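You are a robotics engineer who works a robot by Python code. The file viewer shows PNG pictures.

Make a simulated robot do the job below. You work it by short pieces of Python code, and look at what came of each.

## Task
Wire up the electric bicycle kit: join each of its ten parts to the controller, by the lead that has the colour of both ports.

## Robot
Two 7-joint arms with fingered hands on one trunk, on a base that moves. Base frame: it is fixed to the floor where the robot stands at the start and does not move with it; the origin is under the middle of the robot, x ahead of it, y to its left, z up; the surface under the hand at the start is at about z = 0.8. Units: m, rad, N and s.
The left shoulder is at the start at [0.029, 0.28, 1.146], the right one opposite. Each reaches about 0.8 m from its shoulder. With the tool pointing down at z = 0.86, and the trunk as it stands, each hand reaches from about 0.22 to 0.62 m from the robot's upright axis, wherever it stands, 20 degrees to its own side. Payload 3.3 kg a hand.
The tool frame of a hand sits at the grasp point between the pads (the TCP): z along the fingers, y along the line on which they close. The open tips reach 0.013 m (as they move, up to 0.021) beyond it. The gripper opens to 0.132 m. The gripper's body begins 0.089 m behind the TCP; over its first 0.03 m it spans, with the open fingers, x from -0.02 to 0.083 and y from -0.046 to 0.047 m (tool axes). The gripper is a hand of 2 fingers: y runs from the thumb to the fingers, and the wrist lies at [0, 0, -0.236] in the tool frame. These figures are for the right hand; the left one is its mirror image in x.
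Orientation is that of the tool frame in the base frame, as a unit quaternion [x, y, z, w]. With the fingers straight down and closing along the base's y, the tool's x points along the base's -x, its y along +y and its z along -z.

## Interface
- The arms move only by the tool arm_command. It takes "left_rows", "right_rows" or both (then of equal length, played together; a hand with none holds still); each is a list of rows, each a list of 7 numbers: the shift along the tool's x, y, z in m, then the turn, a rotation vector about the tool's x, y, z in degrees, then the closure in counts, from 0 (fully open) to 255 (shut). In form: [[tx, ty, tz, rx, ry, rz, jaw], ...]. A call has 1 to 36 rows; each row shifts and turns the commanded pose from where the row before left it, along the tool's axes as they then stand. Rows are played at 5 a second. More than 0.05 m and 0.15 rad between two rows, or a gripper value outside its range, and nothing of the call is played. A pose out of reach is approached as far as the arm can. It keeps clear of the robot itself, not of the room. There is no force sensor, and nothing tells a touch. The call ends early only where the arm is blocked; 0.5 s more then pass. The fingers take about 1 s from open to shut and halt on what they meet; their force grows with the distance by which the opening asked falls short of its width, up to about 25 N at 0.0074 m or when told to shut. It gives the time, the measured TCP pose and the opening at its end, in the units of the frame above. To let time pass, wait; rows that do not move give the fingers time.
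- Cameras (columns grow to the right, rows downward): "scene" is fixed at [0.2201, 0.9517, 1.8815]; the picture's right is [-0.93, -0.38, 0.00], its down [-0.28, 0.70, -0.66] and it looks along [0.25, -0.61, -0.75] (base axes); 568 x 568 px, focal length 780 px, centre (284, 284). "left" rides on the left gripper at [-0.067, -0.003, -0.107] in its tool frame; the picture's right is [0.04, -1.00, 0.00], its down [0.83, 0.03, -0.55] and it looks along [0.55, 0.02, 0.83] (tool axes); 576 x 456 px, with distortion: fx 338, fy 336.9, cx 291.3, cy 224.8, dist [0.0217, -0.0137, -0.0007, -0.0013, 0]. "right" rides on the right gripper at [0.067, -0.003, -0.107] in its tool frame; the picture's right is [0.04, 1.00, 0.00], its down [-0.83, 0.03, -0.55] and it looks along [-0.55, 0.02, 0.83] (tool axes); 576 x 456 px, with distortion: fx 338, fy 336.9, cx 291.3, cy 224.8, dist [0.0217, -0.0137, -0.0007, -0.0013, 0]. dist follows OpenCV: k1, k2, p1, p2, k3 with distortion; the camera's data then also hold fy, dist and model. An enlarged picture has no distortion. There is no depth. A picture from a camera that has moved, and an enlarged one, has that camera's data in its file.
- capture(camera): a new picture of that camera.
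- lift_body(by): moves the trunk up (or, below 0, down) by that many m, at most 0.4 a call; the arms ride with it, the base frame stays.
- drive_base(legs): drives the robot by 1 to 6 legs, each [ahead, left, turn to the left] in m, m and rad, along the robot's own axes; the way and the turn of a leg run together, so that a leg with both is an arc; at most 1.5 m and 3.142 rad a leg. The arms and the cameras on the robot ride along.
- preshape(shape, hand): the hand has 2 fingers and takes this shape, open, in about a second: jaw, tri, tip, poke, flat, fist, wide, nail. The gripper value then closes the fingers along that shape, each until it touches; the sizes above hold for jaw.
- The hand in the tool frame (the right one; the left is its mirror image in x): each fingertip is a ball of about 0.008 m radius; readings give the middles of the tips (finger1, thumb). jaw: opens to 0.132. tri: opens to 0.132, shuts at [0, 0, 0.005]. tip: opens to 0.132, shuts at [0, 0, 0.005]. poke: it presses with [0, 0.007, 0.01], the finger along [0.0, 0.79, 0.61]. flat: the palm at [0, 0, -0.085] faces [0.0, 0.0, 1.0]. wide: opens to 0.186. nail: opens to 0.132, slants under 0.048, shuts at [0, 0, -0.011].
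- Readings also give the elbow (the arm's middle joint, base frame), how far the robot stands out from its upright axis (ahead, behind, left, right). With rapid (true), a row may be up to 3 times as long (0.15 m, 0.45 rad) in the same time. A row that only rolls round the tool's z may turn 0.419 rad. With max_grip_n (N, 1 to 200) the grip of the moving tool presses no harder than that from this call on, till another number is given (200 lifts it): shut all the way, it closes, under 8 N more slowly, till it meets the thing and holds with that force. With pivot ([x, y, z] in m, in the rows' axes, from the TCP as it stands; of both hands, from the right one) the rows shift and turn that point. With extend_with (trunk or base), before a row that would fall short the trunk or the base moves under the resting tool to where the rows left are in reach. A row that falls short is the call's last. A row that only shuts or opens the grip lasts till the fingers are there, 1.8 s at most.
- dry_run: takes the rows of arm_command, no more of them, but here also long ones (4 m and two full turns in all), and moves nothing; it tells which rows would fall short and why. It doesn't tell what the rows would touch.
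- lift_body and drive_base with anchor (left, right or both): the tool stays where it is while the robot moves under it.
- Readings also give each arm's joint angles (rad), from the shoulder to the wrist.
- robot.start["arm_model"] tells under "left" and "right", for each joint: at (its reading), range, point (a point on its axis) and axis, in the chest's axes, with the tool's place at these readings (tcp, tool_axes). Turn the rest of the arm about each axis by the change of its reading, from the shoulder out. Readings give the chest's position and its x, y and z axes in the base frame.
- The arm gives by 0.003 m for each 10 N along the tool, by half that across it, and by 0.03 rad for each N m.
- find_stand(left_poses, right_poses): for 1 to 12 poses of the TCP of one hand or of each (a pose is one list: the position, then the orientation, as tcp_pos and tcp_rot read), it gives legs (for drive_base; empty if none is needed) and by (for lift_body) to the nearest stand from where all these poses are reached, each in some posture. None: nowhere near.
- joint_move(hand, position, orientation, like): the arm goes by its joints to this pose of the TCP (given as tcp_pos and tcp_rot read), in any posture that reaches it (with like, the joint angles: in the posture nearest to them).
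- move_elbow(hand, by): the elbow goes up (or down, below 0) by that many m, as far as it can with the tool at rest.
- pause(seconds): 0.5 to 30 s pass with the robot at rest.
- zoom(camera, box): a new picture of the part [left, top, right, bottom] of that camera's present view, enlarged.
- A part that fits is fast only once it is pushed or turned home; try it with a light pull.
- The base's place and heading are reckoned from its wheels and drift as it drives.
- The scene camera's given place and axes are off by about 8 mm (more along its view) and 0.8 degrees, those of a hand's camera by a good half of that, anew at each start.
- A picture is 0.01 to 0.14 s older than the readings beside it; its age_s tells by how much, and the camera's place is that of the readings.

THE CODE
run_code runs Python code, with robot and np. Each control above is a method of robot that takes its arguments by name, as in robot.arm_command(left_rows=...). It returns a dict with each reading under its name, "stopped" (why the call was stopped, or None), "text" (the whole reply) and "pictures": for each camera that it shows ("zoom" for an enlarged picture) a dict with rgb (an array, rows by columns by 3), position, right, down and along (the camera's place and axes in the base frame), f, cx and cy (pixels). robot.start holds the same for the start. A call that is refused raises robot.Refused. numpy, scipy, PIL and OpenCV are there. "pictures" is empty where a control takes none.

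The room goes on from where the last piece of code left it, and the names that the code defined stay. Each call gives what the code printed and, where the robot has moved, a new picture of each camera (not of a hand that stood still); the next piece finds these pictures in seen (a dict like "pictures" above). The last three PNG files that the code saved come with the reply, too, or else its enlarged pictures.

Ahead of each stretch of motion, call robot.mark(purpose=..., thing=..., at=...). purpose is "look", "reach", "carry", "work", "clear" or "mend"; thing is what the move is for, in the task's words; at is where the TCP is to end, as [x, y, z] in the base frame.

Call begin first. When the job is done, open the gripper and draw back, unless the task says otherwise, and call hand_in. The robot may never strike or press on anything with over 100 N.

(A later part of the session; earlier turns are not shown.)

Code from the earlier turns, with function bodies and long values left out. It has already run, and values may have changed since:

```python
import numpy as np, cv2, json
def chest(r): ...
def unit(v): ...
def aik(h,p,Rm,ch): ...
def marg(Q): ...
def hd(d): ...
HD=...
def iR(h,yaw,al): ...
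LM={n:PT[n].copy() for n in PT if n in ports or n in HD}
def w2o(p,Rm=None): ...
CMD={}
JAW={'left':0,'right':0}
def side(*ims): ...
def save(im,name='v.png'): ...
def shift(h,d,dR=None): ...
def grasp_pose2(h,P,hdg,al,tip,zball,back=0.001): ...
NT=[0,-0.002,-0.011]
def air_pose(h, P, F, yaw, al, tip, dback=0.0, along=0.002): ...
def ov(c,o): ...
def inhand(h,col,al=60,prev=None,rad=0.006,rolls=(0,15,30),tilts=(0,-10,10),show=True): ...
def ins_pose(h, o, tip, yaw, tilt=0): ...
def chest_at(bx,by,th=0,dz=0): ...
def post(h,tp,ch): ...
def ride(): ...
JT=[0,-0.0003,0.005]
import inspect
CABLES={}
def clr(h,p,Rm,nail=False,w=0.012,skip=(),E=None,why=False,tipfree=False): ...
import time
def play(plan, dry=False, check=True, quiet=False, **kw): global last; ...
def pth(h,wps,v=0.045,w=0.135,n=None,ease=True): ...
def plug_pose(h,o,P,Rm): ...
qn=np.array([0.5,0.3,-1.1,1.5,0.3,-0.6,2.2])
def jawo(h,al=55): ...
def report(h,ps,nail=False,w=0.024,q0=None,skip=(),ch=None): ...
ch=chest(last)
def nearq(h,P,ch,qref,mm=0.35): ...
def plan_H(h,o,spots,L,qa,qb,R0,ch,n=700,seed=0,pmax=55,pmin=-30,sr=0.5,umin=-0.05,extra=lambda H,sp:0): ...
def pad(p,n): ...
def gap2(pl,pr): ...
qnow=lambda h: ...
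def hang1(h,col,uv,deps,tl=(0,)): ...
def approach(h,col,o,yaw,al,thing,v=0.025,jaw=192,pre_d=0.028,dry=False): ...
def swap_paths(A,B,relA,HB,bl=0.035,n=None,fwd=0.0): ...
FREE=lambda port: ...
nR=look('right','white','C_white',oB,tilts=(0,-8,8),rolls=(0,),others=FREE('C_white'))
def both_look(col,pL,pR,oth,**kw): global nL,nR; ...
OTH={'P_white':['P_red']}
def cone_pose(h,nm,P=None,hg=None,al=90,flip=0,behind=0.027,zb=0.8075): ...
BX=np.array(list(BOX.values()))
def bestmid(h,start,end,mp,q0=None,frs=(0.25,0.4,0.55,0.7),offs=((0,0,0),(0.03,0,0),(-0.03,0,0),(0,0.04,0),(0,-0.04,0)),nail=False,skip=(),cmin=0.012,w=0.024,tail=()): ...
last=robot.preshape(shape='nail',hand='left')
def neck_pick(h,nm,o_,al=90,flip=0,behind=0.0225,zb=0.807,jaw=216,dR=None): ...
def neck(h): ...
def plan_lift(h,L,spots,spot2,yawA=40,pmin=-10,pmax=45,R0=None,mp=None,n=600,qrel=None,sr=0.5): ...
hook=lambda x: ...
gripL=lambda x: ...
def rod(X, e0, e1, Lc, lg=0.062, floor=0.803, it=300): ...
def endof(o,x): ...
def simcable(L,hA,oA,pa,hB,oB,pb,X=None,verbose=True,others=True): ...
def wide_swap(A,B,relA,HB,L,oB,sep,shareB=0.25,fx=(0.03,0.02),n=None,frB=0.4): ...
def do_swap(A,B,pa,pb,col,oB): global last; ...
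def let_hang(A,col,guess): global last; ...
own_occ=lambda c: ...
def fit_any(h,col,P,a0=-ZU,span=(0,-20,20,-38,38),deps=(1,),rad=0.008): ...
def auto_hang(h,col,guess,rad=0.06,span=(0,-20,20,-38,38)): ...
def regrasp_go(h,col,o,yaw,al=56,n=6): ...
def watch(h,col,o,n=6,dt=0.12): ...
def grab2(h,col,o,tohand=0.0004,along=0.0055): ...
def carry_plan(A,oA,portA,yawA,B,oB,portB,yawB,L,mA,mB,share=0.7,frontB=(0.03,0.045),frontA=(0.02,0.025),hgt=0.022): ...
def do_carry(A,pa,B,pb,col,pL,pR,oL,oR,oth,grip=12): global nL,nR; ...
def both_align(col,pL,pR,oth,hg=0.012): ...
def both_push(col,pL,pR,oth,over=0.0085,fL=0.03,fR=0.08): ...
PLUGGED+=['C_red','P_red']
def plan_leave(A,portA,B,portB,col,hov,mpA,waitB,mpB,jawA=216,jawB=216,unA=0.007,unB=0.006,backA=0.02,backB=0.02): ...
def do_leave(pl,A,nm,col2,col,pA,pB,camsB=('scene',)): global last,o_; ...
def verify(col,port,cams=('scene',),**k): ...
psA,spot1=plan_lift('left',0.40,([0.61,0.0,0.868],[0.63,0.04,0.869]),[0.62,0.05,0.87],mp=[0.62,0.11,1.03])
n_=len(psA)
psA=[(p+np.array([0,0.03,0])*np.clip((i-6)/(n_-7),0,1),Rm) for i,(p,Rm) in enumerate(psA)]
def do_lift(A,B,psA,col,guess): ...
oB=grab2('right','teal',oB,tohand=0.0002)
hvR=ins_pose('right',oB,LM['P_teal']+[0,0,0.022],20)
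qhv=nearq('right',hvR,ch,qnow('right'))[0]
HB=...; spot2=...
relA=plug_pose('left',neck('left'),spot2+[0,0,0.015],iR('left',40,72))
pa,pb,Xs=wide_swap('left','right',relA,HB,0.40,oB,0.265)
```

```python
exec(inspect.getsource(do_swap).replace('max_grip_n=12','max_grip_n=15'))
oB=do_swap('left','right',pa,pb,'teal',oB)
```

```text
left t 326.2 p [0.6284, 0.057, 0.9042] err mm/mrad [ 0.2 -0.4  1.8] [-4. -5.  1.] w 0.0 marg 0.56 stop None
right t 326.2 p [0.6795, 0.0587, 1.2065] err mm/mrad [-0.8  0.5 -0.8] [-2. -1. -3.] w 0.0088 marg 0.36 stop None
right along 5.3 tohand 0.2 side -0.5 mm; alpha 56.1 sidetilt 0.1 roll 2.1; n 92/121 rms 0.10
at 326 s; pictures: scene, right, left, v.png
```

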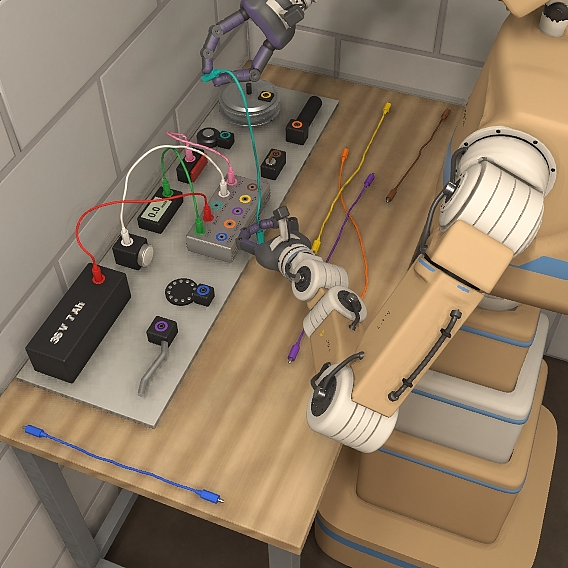

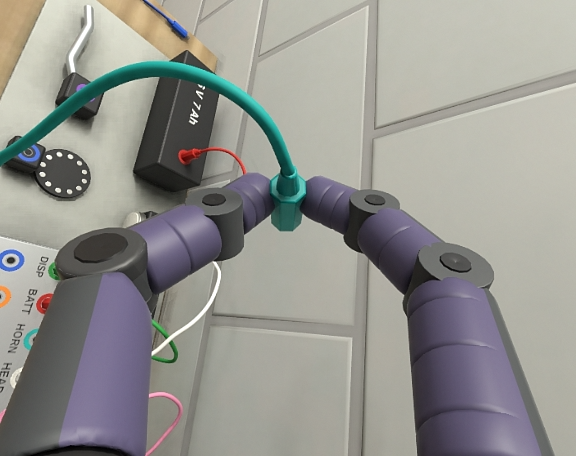

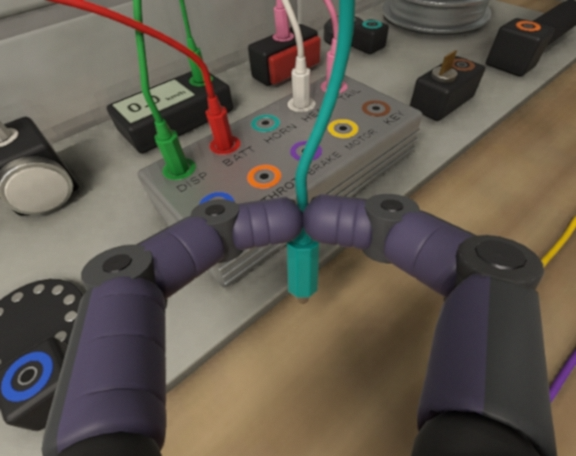

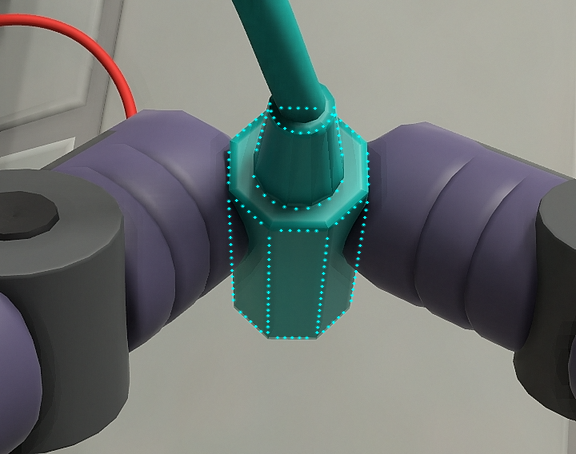

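```python
oA=let_hang('left','teal',spot2+[0,0.01,0.003])
for yw in(5,25,45):
    g=air_pose('left',oA['P'],oA['F'],yw,55,JT,dback=0.0,along=0.0055);print(yw,g[0].round(3),g[1][:,2].round(2),post('left',g,ch),clr('left',*g,w=0.04,why=True))
```

```text
[0.6425 0.0773 0.8656] [24.2  8.2] 103 154
   [0.6425 0.0773 0.8656] [24.1  8.3] 101 154
   [0.6439 0.0759 0.8645] [19.8 15. ] 60 125
along 40.5 tohand 17.2 side 25.0 mm; alpha 60.9 sidetilt 21.9 roll 6.4; n 121/154 rms 0.10
5 [0.634 0.078 0.871] [ 0.98  0.07 -0.18] 0.22 [ 0.08  0.01 -1.21  1.41  1.25 -0.2   1.6 ] elbow [0.26 0.24 0.97] (22.9, 'ctl')
25 [0.635 0.081 0.872] [ 0.79 -0.5  -0.36] 0.66 [ 0.38  0.67 -1.34  1.86  0.48 -0.43  1.76] elbow [0.32 0.42 1.03] (27.8, 'ctl')
45 [0.635 0.081 0.872] [ 0.79 -0.5  -0.36] 0.66 [ 0.38  0.67 -1.34  1.86  0.48 -0.43  1.76] elbow [0.32 0.42 1.03] (27.8, 'ctl')
at 331 s; pictures: scene, left, v.png
```

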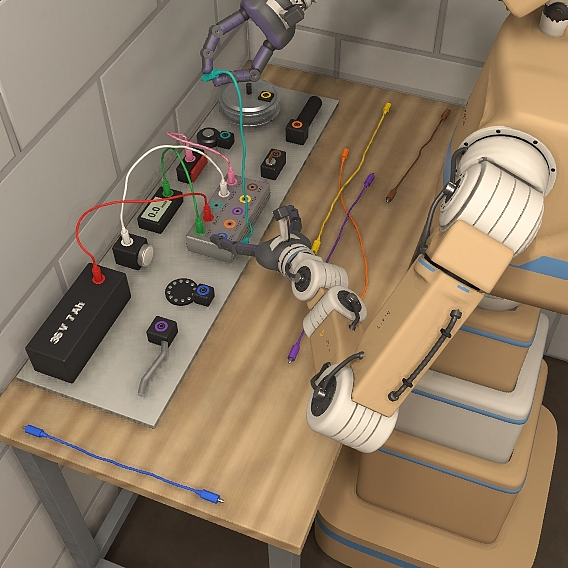

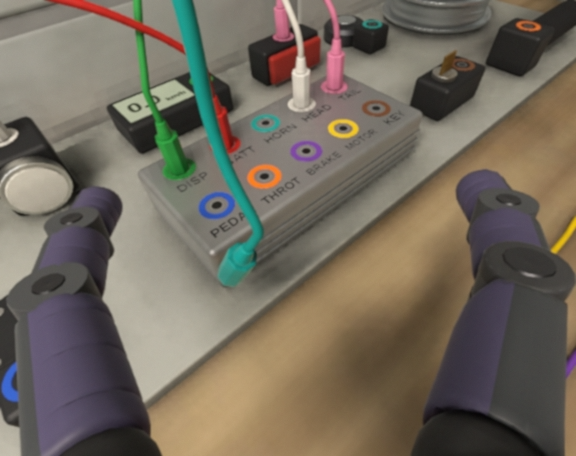

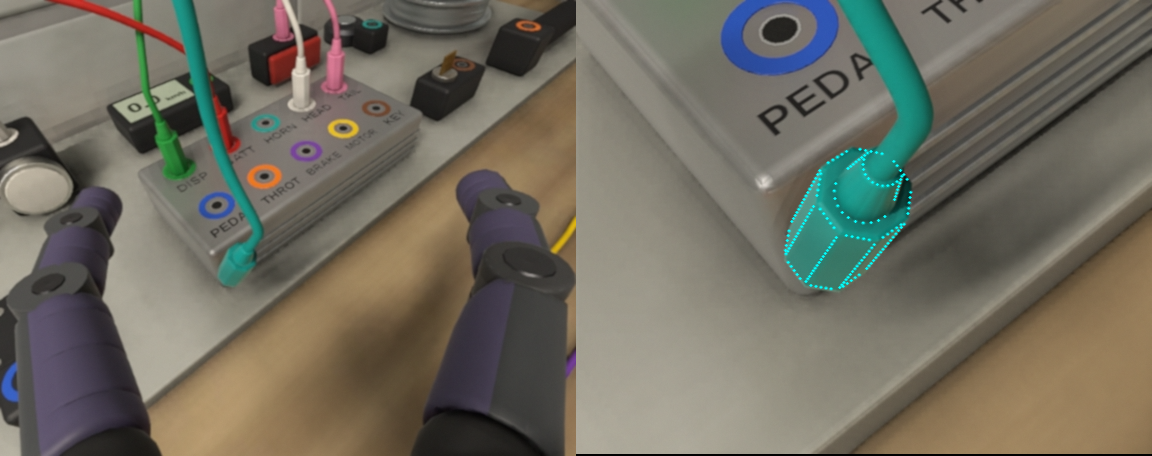

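```python
oA=regrasp_go('left','teal',oA,30,al=54)
```

```text
left 6 rows, margin 0.58 at 0 clear (30.3, 'ctl') at 5 end [ 0.42  0.68 -1.41  1.88  0.52 -0.48  1.77]
left t 332.7 p [0.6346, 0.0821, 0.8727] err mm/mrad [-0.2  1.2  0.2] [-2. -2. -2.] w 0.0474 marg 0.61 stop None
[0.6422 0.0766 0.8656] tilt [23.5  7.7] along 4.8 tohand -2.0 side -0.4 mm; alpha 53.9 sidetilt -0.3 roll 0.6; n 89/129 rms 0.10 [129]
[0.6423 0.0766 0.8656] tilt [23.5  7.8] along 4.8 tohand -2.0 side -0.3 mm; alpha 53.9 sidetilt -0.2 roll 1.0; n 88/130 rms 0.11 [130]
at 333 s; pictures: scene, left, v.png
```

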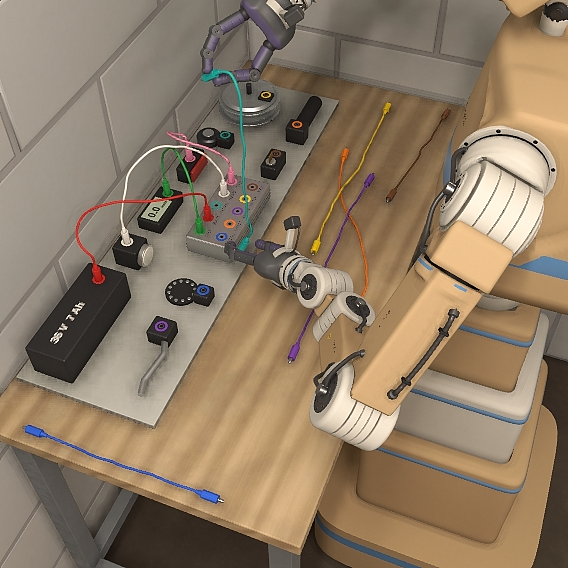

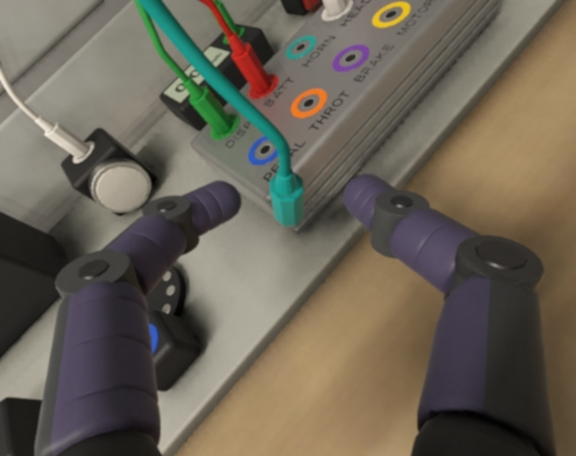

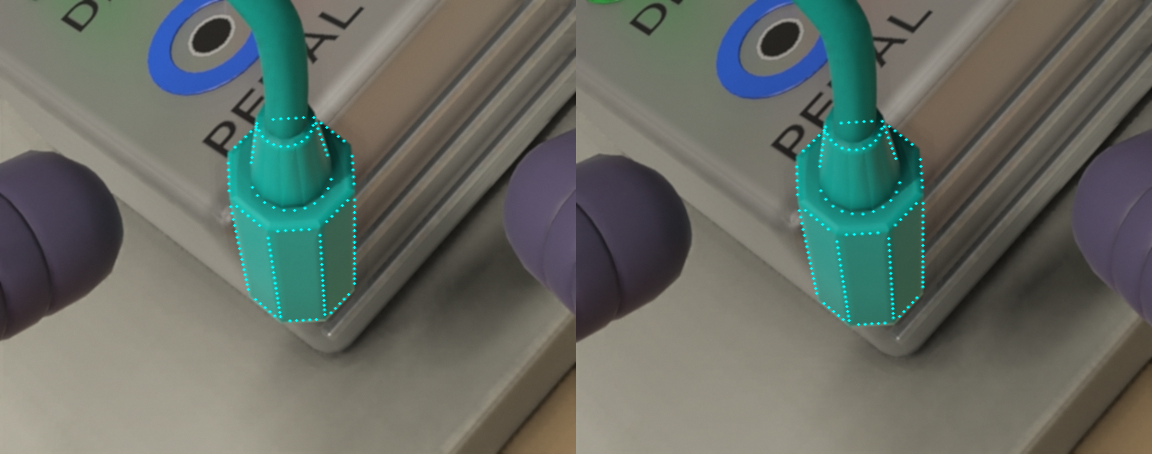

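```python
oA=grab2('left','teal',oA,tohand=-0.0004,along=0.0065);oB=inhand('right','teal',prev=oB,rolls=(0,),tilts=(0,-10,10));save(side(ov(oA['c'],oA),ov(oB['c'],oB)))
pa,pb,Xs=carry_plan('left',oA,'C_teal',0,'right',oB,'P_teal',22,0.40,[0.655,0.05,0.915],[0.73,-0.12,1.08],frontA=(0.03,0.02),frontB=(0.015,0.04),share=0.75)
```

```text
sway 0.4 mm; along 7.2 tohand 1.1 side -0.1 mm; alpha 54.1 sidetilt -0.3 roll -0.2; n 90/127 rms 0.10
left t 335.7 p [0.633, 0.0803, 0.8756] err mm/mrad [-1.7 -0.4  1.3] [-2. -0. -3.] w 0.0082 marg 0.60 stop None
left along 5.5 tohand 1.0 side -0.5 mm; alpha 58.1 sidetilt 0.3 roll 0.4; n 79/97 rms 0.09
right along 5.5 tohand 0.0 side -0.4 mm; alpha 59.8 sidetilt 1.2 roll 1.1; n 92/121 rms 0.10
left mid [0.675 0.05  0.915] margin 0.22 clear 32
right mid [ 0.73 -0.1   1.08] margin 0.42 clear 16
left 13 rows, margin 0.20 at 10 clear (5.8, 'C_red') at 12 end [ 0.61 -0.14 -1.31  1.22  0.96 -1.02  1.98]
right 18 rows, margin 0.42 at 13 clear (15.4, 'rwall') at 11 end [ 0.56  0.51 -0.7   1.36 -0.28 -0.42  2.39]
gap 100 dist [0.33, 0.28, 0.25, 0.22, 0.2, 0.19, 0.21, 0.23, 0.23]
18 rows; ok
  cable: {'left cam': (32, 2), 'slack': (-8, 0), 'green': (65, 6), 'pink': (32, 16), 'white': (19, 15), 'red': (42, 13)}
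at 336 s; pictures: scene, left, v.png
```

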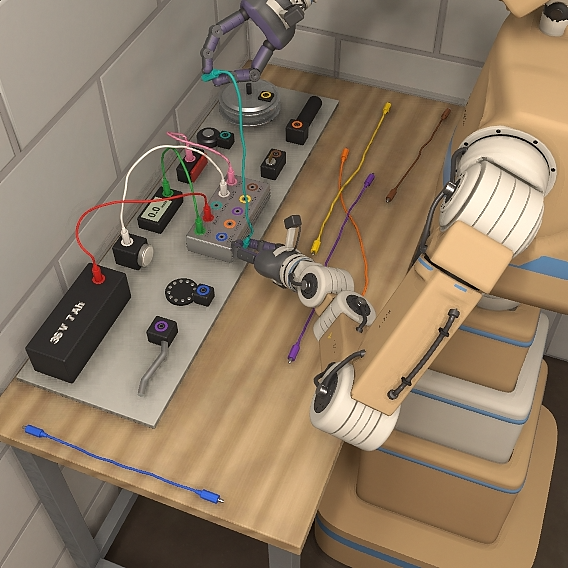

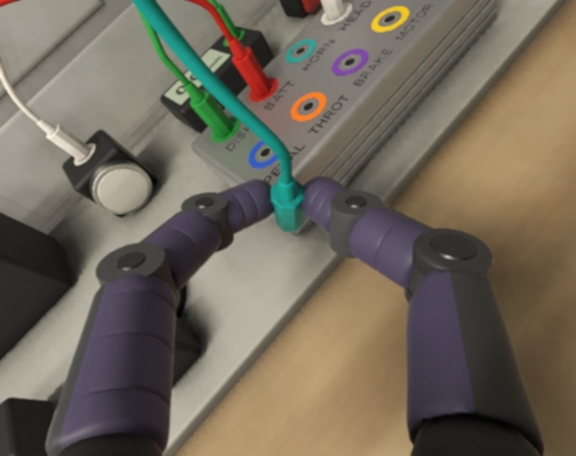

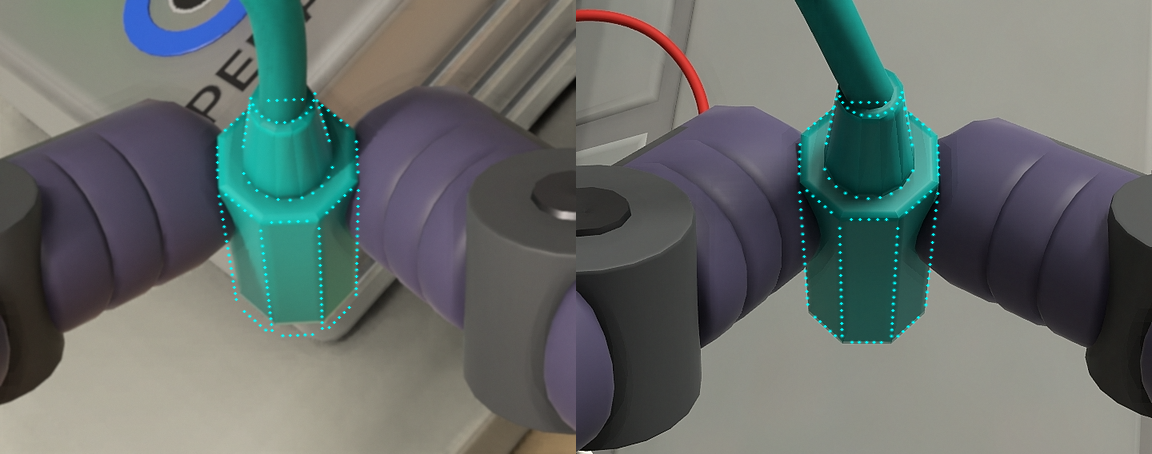

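```python
o_t=jawo('left',54);oA=inhand('left','teal',prev=o_t,rolls=(0,),tilts=(0,),rad=0.003);print(last['right_elbow'])
def carry_plan(A,oA,portA,yawA,B,oB,portB,yawB,L,mA,mB,share=0.7,frontB=(0.03,0.045),frontA=(0.02,0.025),hgt=0.022,liftA=0.0,cmin=0.035):
    out={}
    for h,o,port,yaw,mp,fr in((A,oA,portA,yawA,mA,frontA),(B,oB,portB,yawB,mB,frontB)):
        hv=ins_pose(h,o,LM[port]+[0,0,hgt],yaw);f=unit(hv[1][:,2]*[1,1,0]);pre=(hv[0]-f*fr[0]+[0,0,fr[1]],hv[1]);hd_=[shift(h,[0,0,liftA])] if h==A and liftA else []
        out[h]=hd_+([pre,hv] if mp is None else [bestmid(h,(hd_ or [CMD[h]])[-1],pre,mp,w=0.012,frs=(0.3,0.5,0.7,0.85),offs=((0,0,0),(0.02,0,0),(0,0.02,0),(0,-0.02,0)),tail=[hv],cmin=cmin if h==B else 0.02),pre,hv])
    nB=len(pth(B,out[B],v=0.033,w=0.11));nA=len(pth(A,out[A],v=0.033,w=0.11));nB=max(nB,int(nA/0.9)+1);pb=pth(B,out[B],n=nB);pa=pth(A,out[A],n=max(nA,int(nB*share)))
    report(A,pa,w=0.012);report(B,pb,w=0.012);print('gap',gap2(*((pa,pb) if A=='left' else (pb,pa))),'dist',[round(float(np.linalg.norm(a[0]-b[0])),2) for a,b in zip(pad(pa,len(pb)),pb)][::2]);play({A:(pa,None),B:(pb,None)},dry=True)
    for h,o,ps in((A,oA,pa),(B,oB,pb)):
        T=np.array([x[0]+x[1]@(o['Pt']+o['Ft'][:,0]*0.0225) for x in ps]);dx=np.maximum(0,np.maximum(BX[:,0]-T[:,:1],T[:,:1]-BX[:,1]));dy=np.maximum(0,np.maximum(BX[:,2]-T[:,1:2],T[:,1:2]-BX[:,3]));print(h,'pin room %.0f'%(np.sqrt(dx**2+dy**2+np.maximum(0,T[:,2:]-BX[:,4])**2).min(1)[:-2].min()*1e3),end='; ')
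    Xs,w_=simcable(L,A,oA,[CMD[A]]+pa,B,oB,[CMD[B]]+pb);return pa,pb,Xs
pa,pb,Xs=carry_plan('left',oA,'C_teal',0,'right',oB,'P_teal',14,0.40,[0.67,0.04,0.915],[0.73,-0.08,1.08],frontA=(0.025,0.015),frontB=(0.015,0.04),share=0.8,liftA=0.018)
```

```text
left along 6.1 tohand 0.3 side -0.5 mm; alpha 54.3 sidetilt 0.3 roll 0.6; n 76/104 rms 0.10
[0.5183, -0.348, 1.2176]
left mid [0.67  0.06  0.915] margin 0.22 clear 32
right mid [ 0.75 -0.08  1.08] margin 0.42 clear 39
left 15 rows, margin 0.22 at 11 clear (6.1, 'cab_white') at 14 end [ 0.61 -0.14 -1.25  1.24  0.92 -1.09  1.94]
right 19 rows, margin 0.42 at 0 clear (25.1, 'thr') at 18 end [ 0.5   0.44 -0.69  1.41 -0.12 -0.58  2.34]
gap 111 dist [0.32, 0.27, 0.25, 0.22, 0.21, 0.2, 0.2, 0.22, 0.23, 0.23]
19 rows; ok
left pin room 18; right pin room 50;   cable: {'left cam': (31, 2), 'slack': (-9, 0), 'green': (64, 8), 'pink': (27, 15), 'white': (16, 15), 'red': (42, 15)}
at 336 s; pictures: scene, 1473_zoom.png
```

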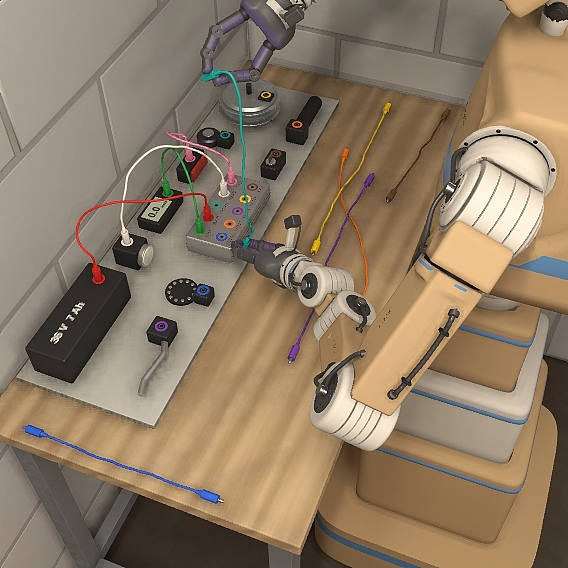

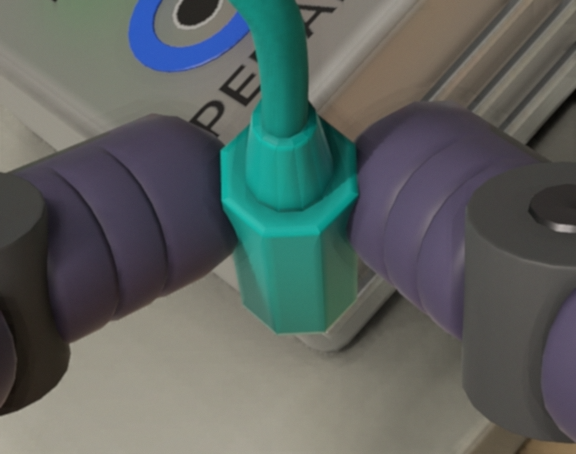

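```python
OTH.update({'P_teal':['P_yellow']})
do_carry('left',pa,'right',pb,'teal','C_teal','P_teal',oA,oB,OTH,grip=14)
```

```text
left t 341.5 p [0.7344, -0.0112, 0.8959] err mm/mrad [0.3 0.2 0.2] [ 5. -3. -1.] w 0.0078 marg 0.27 stop None
right t 341.5 p [0.8134, -0.2279, 0.8795] err mm/mrad [ 0.   0.5 -1.4] [-2. -3. -1.] w 0.008 marg 0.66 stop None
left along 4.0 tohand 1.3 side -0.7 mm; alpha 54.6 sidetilt -0.6 roll -2.3; n 84/115 rms 0.11
  C_teal ring n 111, view shift [ 0.8 -1.3  0.2] (4 rings); tip xy [-0.4  1. ], face height 22.4, tilt [ 0.  -0.8], scene edges 77, depth fix 1.6
right along 5.3 tohand -0.2 side -0.3 mm; alpha 60.1 sidetilt -0.2 roll 1.2; n 87/122 rms 0.11
  P_teal ring n 134, view shift [ 1.2  1.8 -2.8] (1 rings); tip xy [0.4 0.2], face height 20.7, tilt [-0.3  1.1], scene edges 84, depth fix -0.4
at 342 s; pictures: scene, right, left, v.png
```

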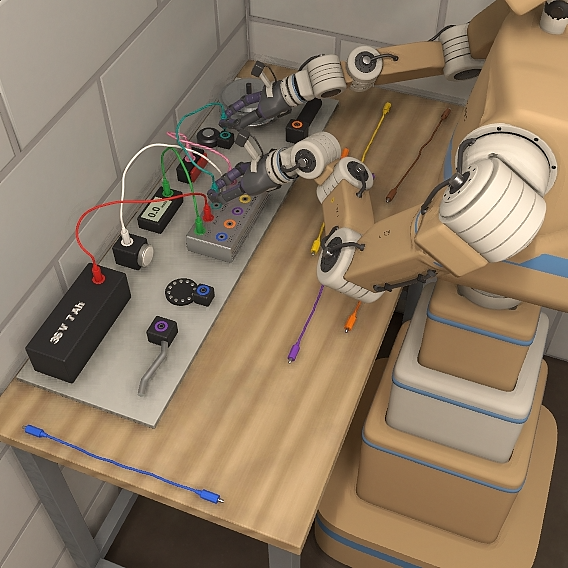

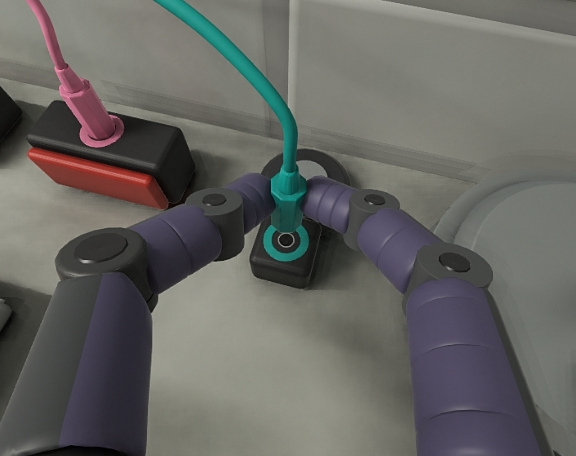

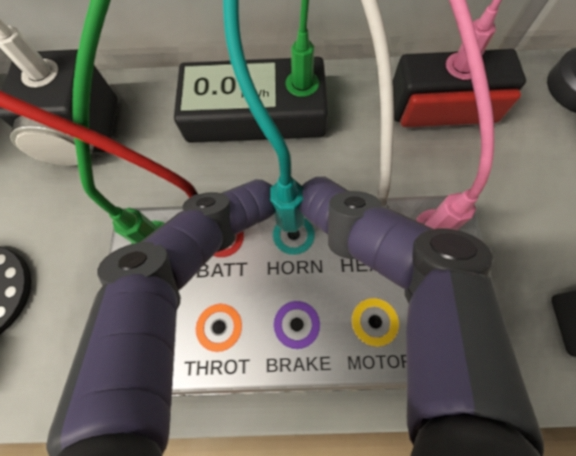

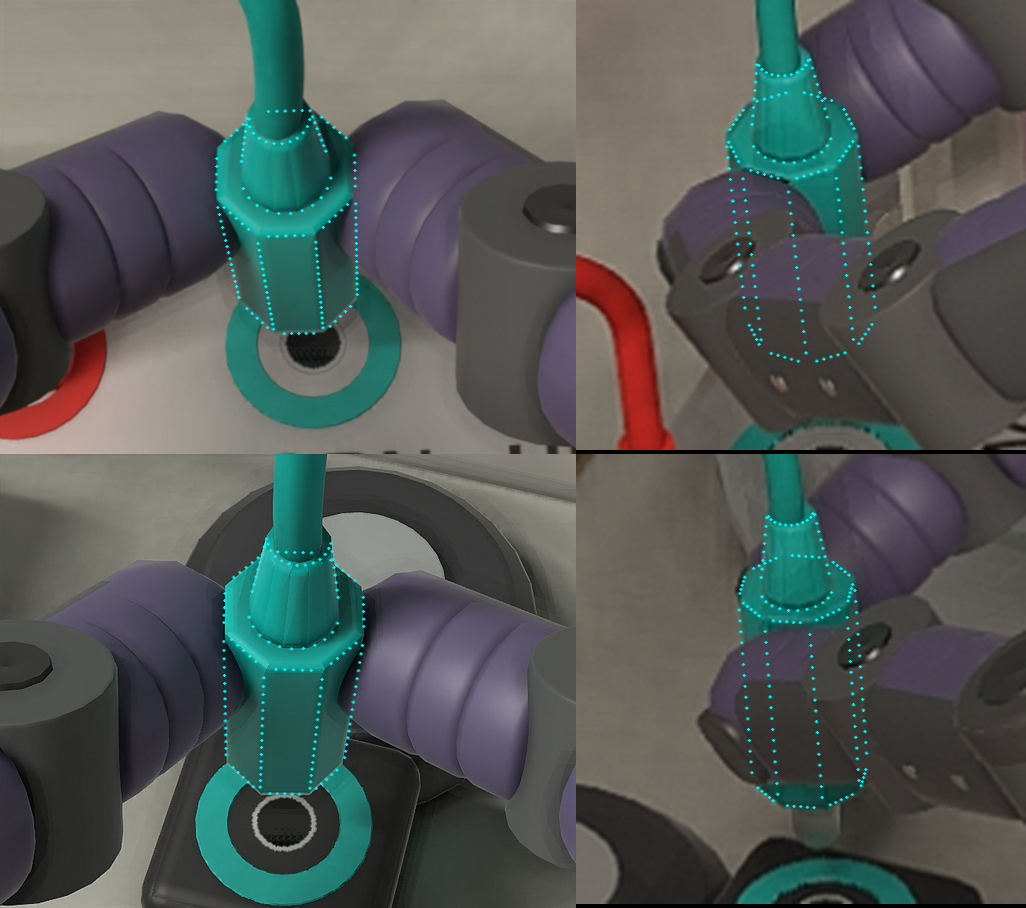

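```python
both_align('teal','C_teal','P_teal',OTH)
```

```text
left room when home (-0.3, 'C_red')
right room when home (4.7, 'thr')
left t 342.4 p [0.7349, -0.0118, 0.8876] err mm/mrad [0.4 1.  2.3] [-0.  1. -1.] w 0.0078 marg 0.27 stop None
right t 342.4 p [0.8124, -0.2273, 0.8702] err mm/mrad [-0.5  0.8 -2. ] [ 5. -4. -0.] w 0.008 marg 0.67 stop None
left along 4.1 tohand 1.2 side -0.7 mm; alpha 54.6 sidetilt -0.7 roll -2.1; n 80/112 rms 0.11
  C_teal ring n 99, view shift [ 0.8 -0.8  0.8] (4 rings); tip xy [0.6 0.2], face height 12.8, tilt [-0.4 -0.3], scene edges 75, depth fix 1.6
right along 5.1 tohand -0.1 side -0.4 mm; alpha 60.5 sidetilt -0.4 roll 1.2; n 97/122 rms 0.09
  P_teal ring n 71, view shift [ 0.3  0.5 -2.5] (1 rings); tip xy [-0.8  1.5], face height 11.9, tilt [-0.5  0.5], scene edges 81, depth fix -0.8
at 342 s; pictures: scene, right, left, v.png
```

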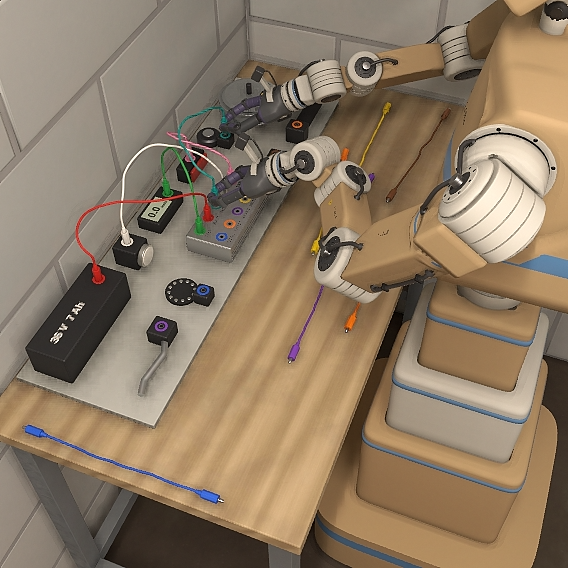

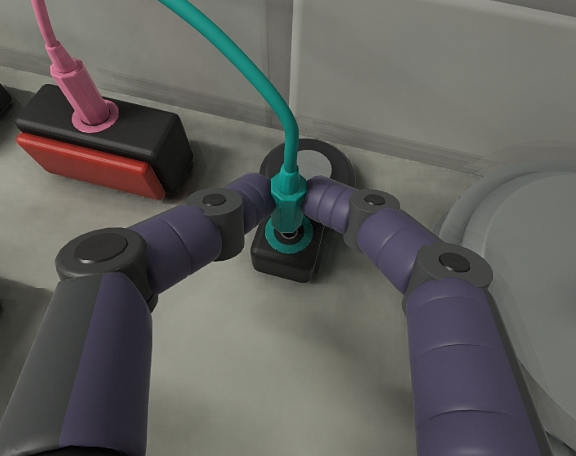

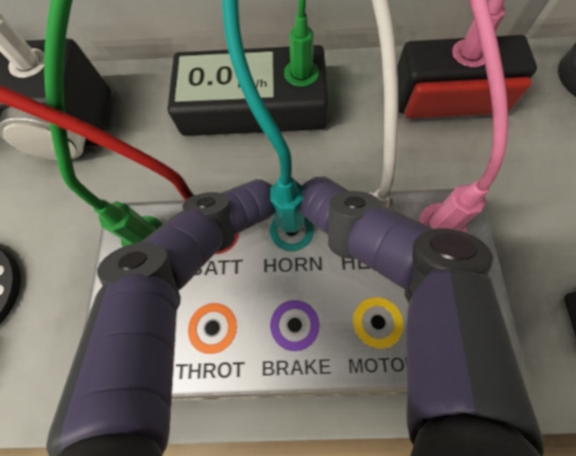

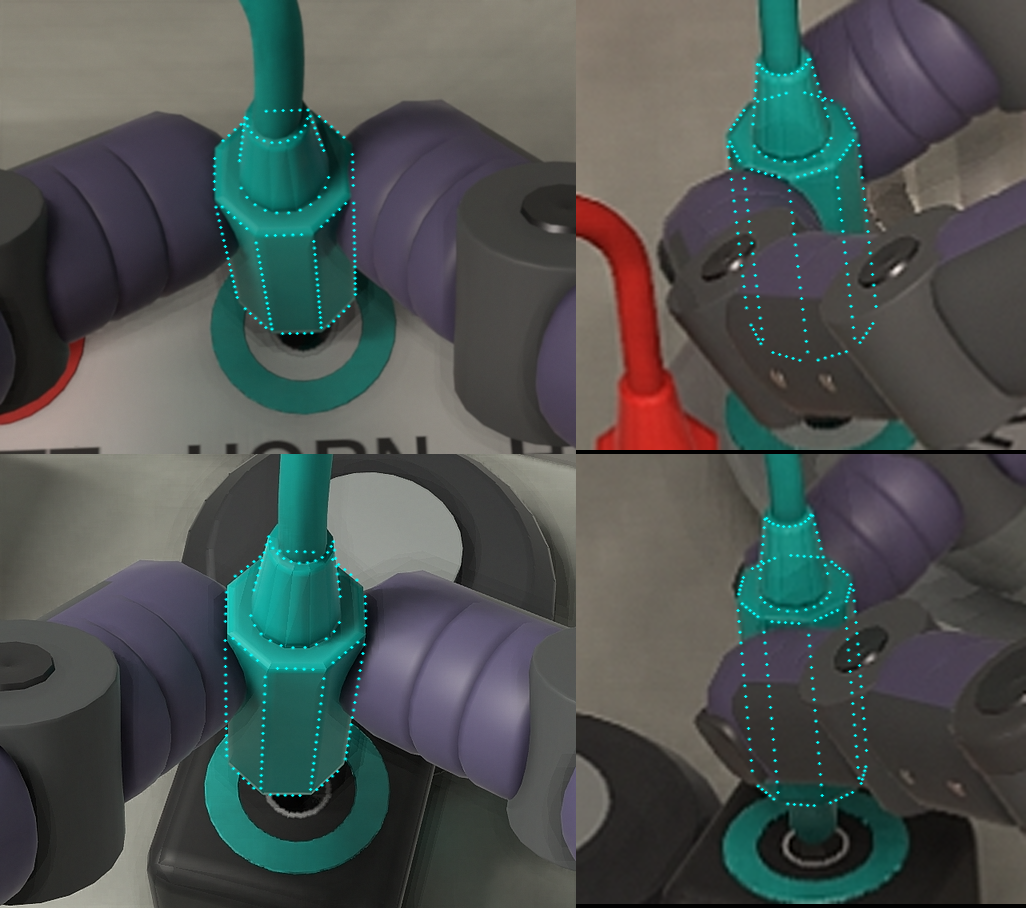

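```python
nR['tip']=nR['tip']*[0.7,0.7,1]
both_push('teal','C_teal','P_teal',OTH,fL=0.03,fR=0.06)
```

```text
left t 344.2 p [0.7338, -0.0128, 0.8727] err mm/mrad [-0.5  0.1  8.6] [ -4. -11.  -3.] w 0.0083 marg 0.28 stop None
right t 344.2 p [0.8134, -0.2282, 0.8579] err mm/mrad [-0.7  0.7  6. ] [  7. -12.  -2.] w 0.0081 marg 0.69 stop None
left along 4.4 tohand 0.7 side -0.2 mm; alpha 53.7 sidetilt -0.3 roll -6.0; n 74/113 rms 0.11
  C_teal ring n 36, view shift [0.4 0.3 0.2] (3 rings); tip xy [0.2 0. ], face height -0.0, tilt [ 1.4 -0.1], scene edges 82, depth fix -0.1
right along 4.2 tohand 0.4 side 0.0 mm; alpha 63.6 sidetilt -0.3 roll 3.8; n 94/121 rms 0.10
  P_teal ring n 64, view shift [-0.3  0.4 -2.2] (1 rings); tip xy [-0.1  0. ], face height -0.0, tilt [-3.1 -0.1], scene edges 79, depth fix 0.2
at 344 s; pictures: scene, right, left, v.png
```

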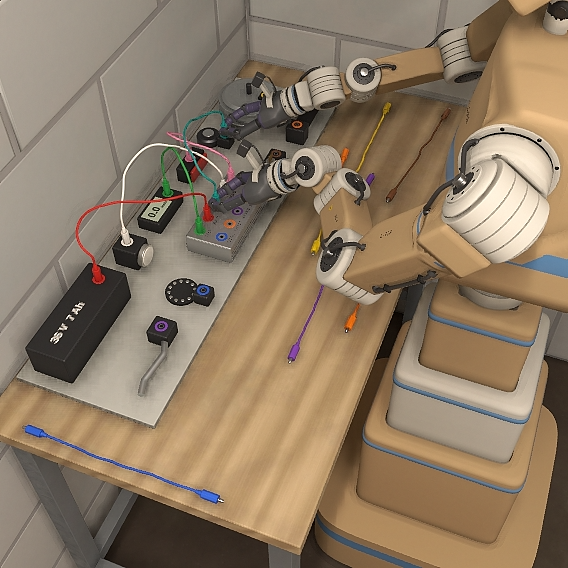

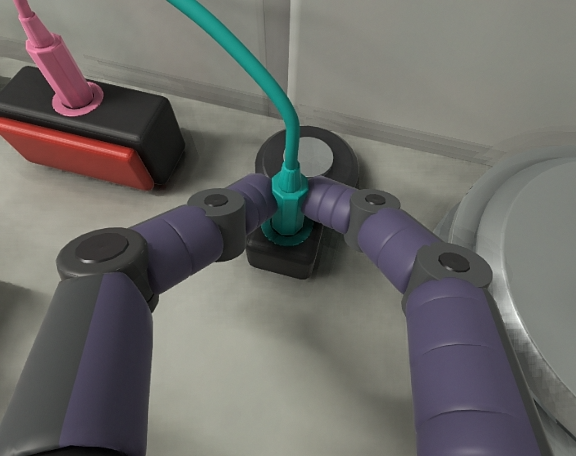

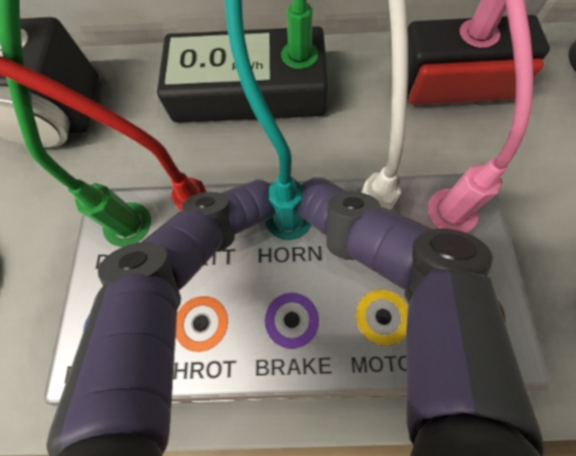

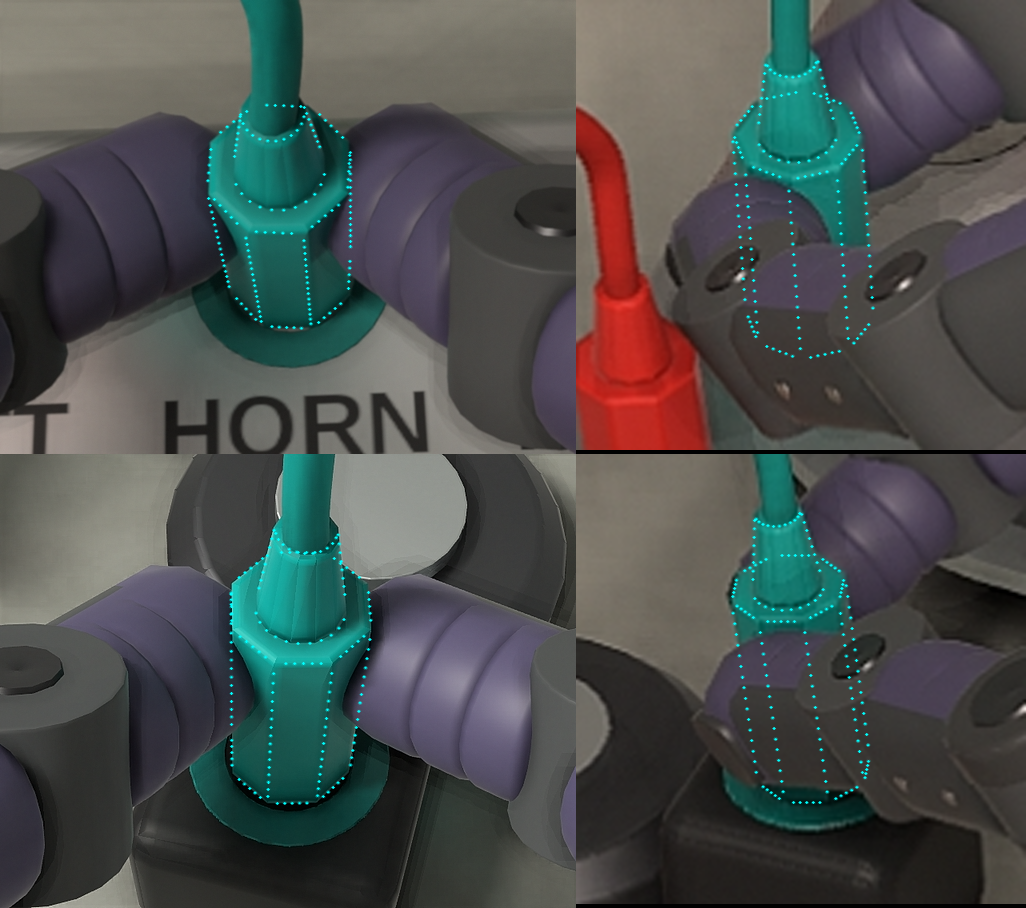

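```python
PLUGGED+=['C_teal','P_teal'];CABLES['teal']=Xs[-1]-[0,0,0.022]
def neck_opts(h,nm,als=(70,80,90,100,110),dys=(-20,0,20),c_=None,qref=None):
    c_=c_ or ch
    for dy in dys:
        o=[]
        for al in als:
            P=LM[nm]-hd(HD[nm])*0.0225;pk=grasp_pose2(h,P,HD[nm]+dy,al,NT,0.807,back=0);Q,E=aik(h,*pk,c_)
            if len(Q)==0: continue
            k=(Q[:,6]>0)&(np.abs(Q[:,5])<1.3)&((E[:,1]>-0.475) if h=='right' else True)
            if k.any(): i=np.where(k,marg(Q),-9).argmax();o.append('a%d m%.2f j7 %.1f'%(al,marg(Q[i]),Q[i,6]))
        print(nm,h,'dyaw',dy,' | '.join(o))
neck_opts('left','blueN');neck_opts('left','blueF',als=(55,65,75,85));neck_opts('left','purpleL',dys=(-15,0,15));neck_opts('right','purpleR',dys=(-15,0,15))
neck_opts('right','brownR',dys=(0,));neck_opts('right','yellowR',dys=(0,));neck_opts('right','orangeR',dys=(0,));neck_opts('left','orangeL',dys=(-15,0,15));neck_opts('left','yellowL',dys=(-15,0,15))
```

```text
blueN left dyaw -20 a70 m0.14 j7 2.8 | a80 m0.14 j7 2.8 | a90 m0.20 j7 2.8 | a100 m0.30 j7 2.7 | a110 m0.45 j7 2.6
blueN left dyaw 0 a80 m0.00 j7 3.0 | a90 m0.01 j7 3.0 | a100 m0.10 j7 2.9 | a110 m0.26 j7 2.7
blueN left dyaw 20 a110 m0.06 j7 2.9
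blueF left dyaw -20 
blueF left dyaw 0 
blueF left dyaw 20 a55 m0.43 j7 0.7
purpleL left dyaw -15 a80 m0.10 j7 2.9 | a90 m0.30 j7 2.7 | a100 m0.51 j7 2.5 | a110 m0.62 j7 2.3
purpleL left dyaw 0 a90 m0.10 j7 2.9 | a100 m0.33 j7 2.7 | a110 m0.54 j7 2.4
purpleL left dyaw 15 a100 m0.13 j7 2.9 | a110 m0.38 j7 2.6
purpleR right dyaw -15 a100 m0.12 j7 2.9 | a110 m0.14 j7 2.9
purpleR right dyaw 0 a90 m0.11 j7 2.9 | a100 m0.32 j7 2.7 | a110 m0.41 j7 2.6
purpleR right dyaw 15 a80 m0.11 j7 2.9 | a90 m0.30 j7 2.7 | a100 m0.50 j7 2.5 | a110 m0.62 j7 2.3
brownR right dyaw 0 a80 m0.05 j7 2.9 | a90 m0.21 j7 2.8 | a100 m0.29 j7 2.7 | a110 m0.26 j7 2.7
yellowR right dyaw 0 a70 m0.19 j7 2.5 | a90 m0.03 j7 3.0 | a100 m0.07 j7 2.9 | a110 m0.03 j7 3.0
orangeR right dyaw 0 a70 m0.19 j7 2.8 | a80 m0.31 j7 2.7 | a90 m0.46 j7 2.5 | a100 m0.54 j7 2.4 | a110 m0.54 j7 2.2
orangeL left dyaw -15 a100 m0.19 j7 2.8 | a110 m0.46 j7 2.5
orangeL left dyaw 0 a110 m0.30 j7 2.7
orangeL left dyaw 15 a110 m0.10 j7 2.9
yellowL left dyaw -15 a90 m0.08 j7 2.5 | a100 m0.26 j7 2.5 | a110 m0.42 j7 2.5
yellowL left dyaw 0 a90 m0.08 j7 2.7 | a100 m0.22 j7 2.8 | a110 m0.34 j7 2.6
yellowL left dyaw 15 a90 m0.06 j7 2.9 | a100 m0.10 j7 2.9 | a110 m0.22 j7 2.7
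at 344 s; pictures: none, as the robot has not moved
```

```python
def cone_pose(h,nm,P=None,hg=None,al=90,flip=0,behind=0.0225,zb=0.807):
    P=LM[nm] if P is None else P;hg=HD[nm] if hg is None else hg
    return grasp_pose2(h,P-hd(hg)*behind,hg+flip,al,NT,zb,back=0)
col='blue';L=0.305;alp=104;dyw=-15;pk=cone_pose('left','blueN',al=alp,flip=dyw,behind=0.0235);hov=(pk[0]+[0,0,0.045],pk[1]);print(nearq('left',pk,ch,qn,0.5),nearq('left',hov,ch,qn,0.5))
waitR=(np.array([0.615,-0.025,0.915]),iR('right',36,56))
pl=plan_leave('left','C_teal','right','P_teal','teal',hov,[0.63,0.27,0.90],waitR,[0.68,-0.17,0.93],jawA=221,unA=0.007,unB=0.0065,backA=0.045,backB=0.05)
```

```text
(array([ 1.43437493,  0.27994745,  2.15368121,  1.4430957 ,  1.12472889,
       -0.29762622, -2.02719239]), 0.34135111111111094) (array([ 1.60777634,  0.28982704,  2.14291001,  1.58880596,  1.12472889,
       -0.19230832, -2.15079235]), 0.34135111111111094)
left mid [0.66 0.27 0.9 ] margin 0.12 clear 17
left 20 rows, margin 0.12 at 19 clear (-2.0, 'C_red') at 0 end [ 0.33  0.11  0.87  1.69  0.16 -1.88  0.28]
right mid [ 0.68 -0.13  0.93] margin 0.47 clear 37
right 16 rows, margin 0.48 at 12 clear (2.8, 'thr') at 0 end [ 0.35  0.36 -1.04  2.    0.04 -1.    2.14]
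gap 128
20 rows; ok
at 344 s; pictures: scene
```

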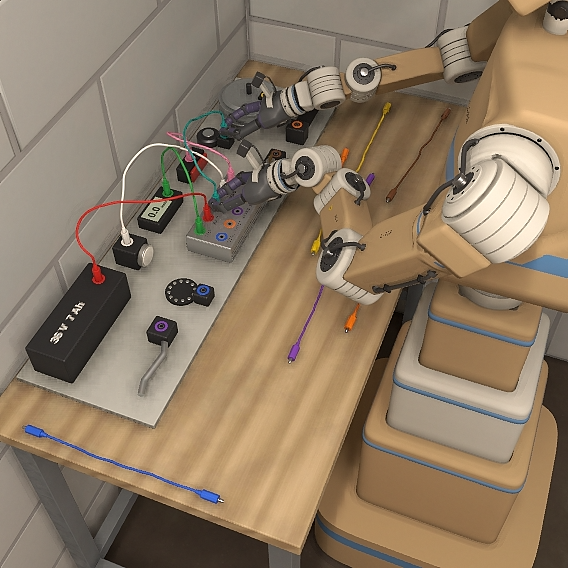

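```python
def natm(h,P,c_,j6=1.45):
    Q,E=aik(h,*P,c_)
    if len(Q)==0: return ' .  '
    k=(Q[:,6]>0.5)&(Q[:,2]<0.2)&(np.abs(Q[:,5])<j6)&((E[:,1]>-0.475) if h=='right' else True)
    return '%.2f'%marg(Q[k]).max() if k.any() else ' .  '
DZ=(0.11,0.16,0.2,0.24,0.28)
for h,port,yaw in(('right','C_blue',30),('left','P_blue',25),('right','C_purple',25),('left','P_purple',15),('left','C_brown',25),('right','P_brown',25),('left','C_yellow',0),('right','P_yellow',5),('left','C_orange',0),('right','P_orange',5)):
    Rm=iR(h,yaw,55);tp=w2o(LM[port]+[0,0,0.0195]-Rm@JT,Rm);print(h,port,yaw,[natm(h,tp,chest_at(0.207,-0.019,0,dz)) for dz in DZ],'base -0.1',[natm(h,tp,chest_at(0.207,-0.1,0,dz)) for dz in DZ])
for h,nm,al,dy in(('left','blueN',100,0),('left','blueN',104,-15),('left','blueN',100,-30),('left','purpleL',95,0),('left','purpleL',102,-10),('right','brownR',95,0),('right','brownL',100,180),('right','yellowR',80,0),('left','yellowL',102,-10),('right','orangeR',92,0),('left','orangeL',102,-10)):
    tp=cone_pose(h,nm,al=al,flip=dy);print(h,nm,al,dy,[natm(h,tp,chest_at(0.207,-0.019,0,dz)) for dz in DZ],'base -0.1',[natm(h,tp,chest_at(0.207,-0.1,0,dz)) for dz in DZ])
```

```text
right C_blue 30 ['0.47', '0.42', '0.35', '0.16', ' .  '] base -0.1 ['0.18', '0.10', ' .  ', ' .  ', ' .  ']
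left P_blue 25 ['0.63', '0.80', '0.88', '0.87', '0.82'] base -0.1 ['0.69', '0.86', '0.94', '0.94', '0.90']
right C_purple 25 ['0.62', '0.52', '0.44', '0.44', '0.31'] base -0.1 ['0.40', '0.34', '0.28', '0.13', ' .  ']
left P_purple 15 ['0.72', '0.88', '0.90', '0.88', '0.83'] base -0.1 ['0.77', '0.90', '0.94', '0.95', '0.79']
left C_brown 25 ['0.47', '0.42', '0.36', '0.25', ' .  '] base -0.1 ['0.69', '0.54', '0.57', '0.53', '0.40']
right P_brown 25 ['0.67', '0.84', '0.86', '0.84', '0.79'] base -0.1 ['0.71', '0.77', '0.77', '0.74', '0.64']
left C_yellow 0 ['0.30', '0.24', '0.16', ' .  ', ' .  '] base -0.1 ['0.54', '0.50', '0.45', '0.37', '0.21']
right P_yellow 5 ['0.78', '0.80', '0.85', '0.83', '0.70'] base -0.1 ['0.28', '0.68', '0.74', '0.74', '0.66']
left C_orange 0 ['0.51', '0.48', '0.42', '0.33', '0.17'] base -0.1 ['0.57', '0.62', '0.60', '0.50', '0.44']
right P_orange 5 ['0.53', '0.71', '0.87', '0.85', '0.81'] base -0.1 ['0.57', '0.75', '0.78', '0.79', '0.70']
left blueN 100 0 ['0.08', '0.26', '0.42', '0.58', '0.53'] base -0.1 ['0.29', '0.42', '0.52', ' .  ', ' .  ']
left blueN 104 -15 ['0.30', '0.44', '0.54', '0.66', '0.53'] base -0.1 ['0.46', '0.55', '0.57', '0.00', ' .  ']
left blueN 100 -30 ['0.41', '0.50', '0.59', '0.68', '0.38'] base -0.1 ['0.55', '0.62', '0.47', ' .  ', ' .  ']
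left purpleL 95 0 ['0.21', '0.38', '0.50', '0.62', '0.74'] base -0.1 ['0.43', '0.56', '0.66', '0.72', '0.78']
left purpleL 102 -10 ['0.49', '0.62', '0.66', '0.74', '0.78'] base -0.1 ['0.58', '0.66', '0.70', '0.76', '0.82']
right brownR 95 0 [' .  ', ' .  ', ' .  ', ' .  ', '0.46'] base -0.1 [' .  ', ' .  ', ' .  ', ' .  ', ' .  ']
right brownL 100 180 ['0.04', '0.29', '0.54', '0.69', '0.82'] base -0.1 [' .  ', '0.01', '0.34', '0.57', '0.74']
right yellowR 80 0 [' .  ', ' .  ', '0.46', '0.76', '0.84'] base -0.1 [' .  ', ' .  ', '0.18', '0.69', '0.76']
left yellowL 102 -10 ['0.31', '0.28', '0.22', '0.14', ' .  '] base -0.1 ['0.34', '0.46', '0.51', '0.45', '0.32']
right orangeR 92 0 ['0.47', '0.53', '0.58', '0.62', '0.66'] base -0.1 ['0.36', '0.46', '0.54', '0.57', '0.49']
left orangeL 102 -10 ['0.17', '0.38', '0.54', '0.70', '0.77'] base -0.1 ['0.35', '0.53', '0.68', '0.74', '0.82']
at 344 s; pictures: none, as the robot has not moved
```

```python
def backout(h,un,d,jaw):
    p,Rm=CMD[h];zt=Rm[:,2];p0=p+[0,0,un]
    return [(p0-zt*x,Rm) for x in(0,0,0.004,0.014,0.03,d*0.8,d)],[JAW[h]]+[jaw]*6
robot.mark(purpose='clear',thing='teal lead',at=[float(x) for x in CMD['left'][0]-CMD['left'][1][:,2]*0.06])
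play({'left':backout('left',0.0068,0.06,221),'right':backout('right',0.0065,0.06,216)})
ims=verify('teal','C_teal',('left',))+verify('teal','P_teal',('scene',))
robot.mark(purpose='reach',thing='blue lead',at=[float(x) for x in hov[0]])
last=robot.lift_body(by=0.085);ride();ch=chest(last);print(last['stopped'],last['trunk travel left (down, up)'],ch[0],CMD['left'][0],CMD['right'][0],qnow('left'),qnow('right'));save(side(*ims))
```

```text
left t 346.6 p [0.6846, -0.0127, 0.9074] err mm/mrad [-1.   0.8  1.5] [-1.  1. -4.] w 0.017 marg 0.18 stop None
right t 346.6 p [0.7638, -0.2404, 0.888] err mm/mrad [ 0.2  0.5 -0.5] [ 3. -2.  1.] w 0.019 marg 0.66 stop None
C_teal left face [ 1.1  0.  -1.6] as height 0.0 113 147
P_teal scene face [0.7 0.3 0.2] tilt [-1.3  0.2] 128 144
None [-0.623, 0.138] [ 0.2134 -0.0196  1.3405] [ 0.68453153 -0.01111994  0.99014607] [ 0.7634775  -0.23980898  0.97305668] [ 0.801 -0.07  -1.71   1.421  1.215 -1.422  2.068] [ 0.154  0.155 -0.134  1.677 -0.258 -0.723  1.836]
at 348 s; pictures: scene, right, left, v.png
```

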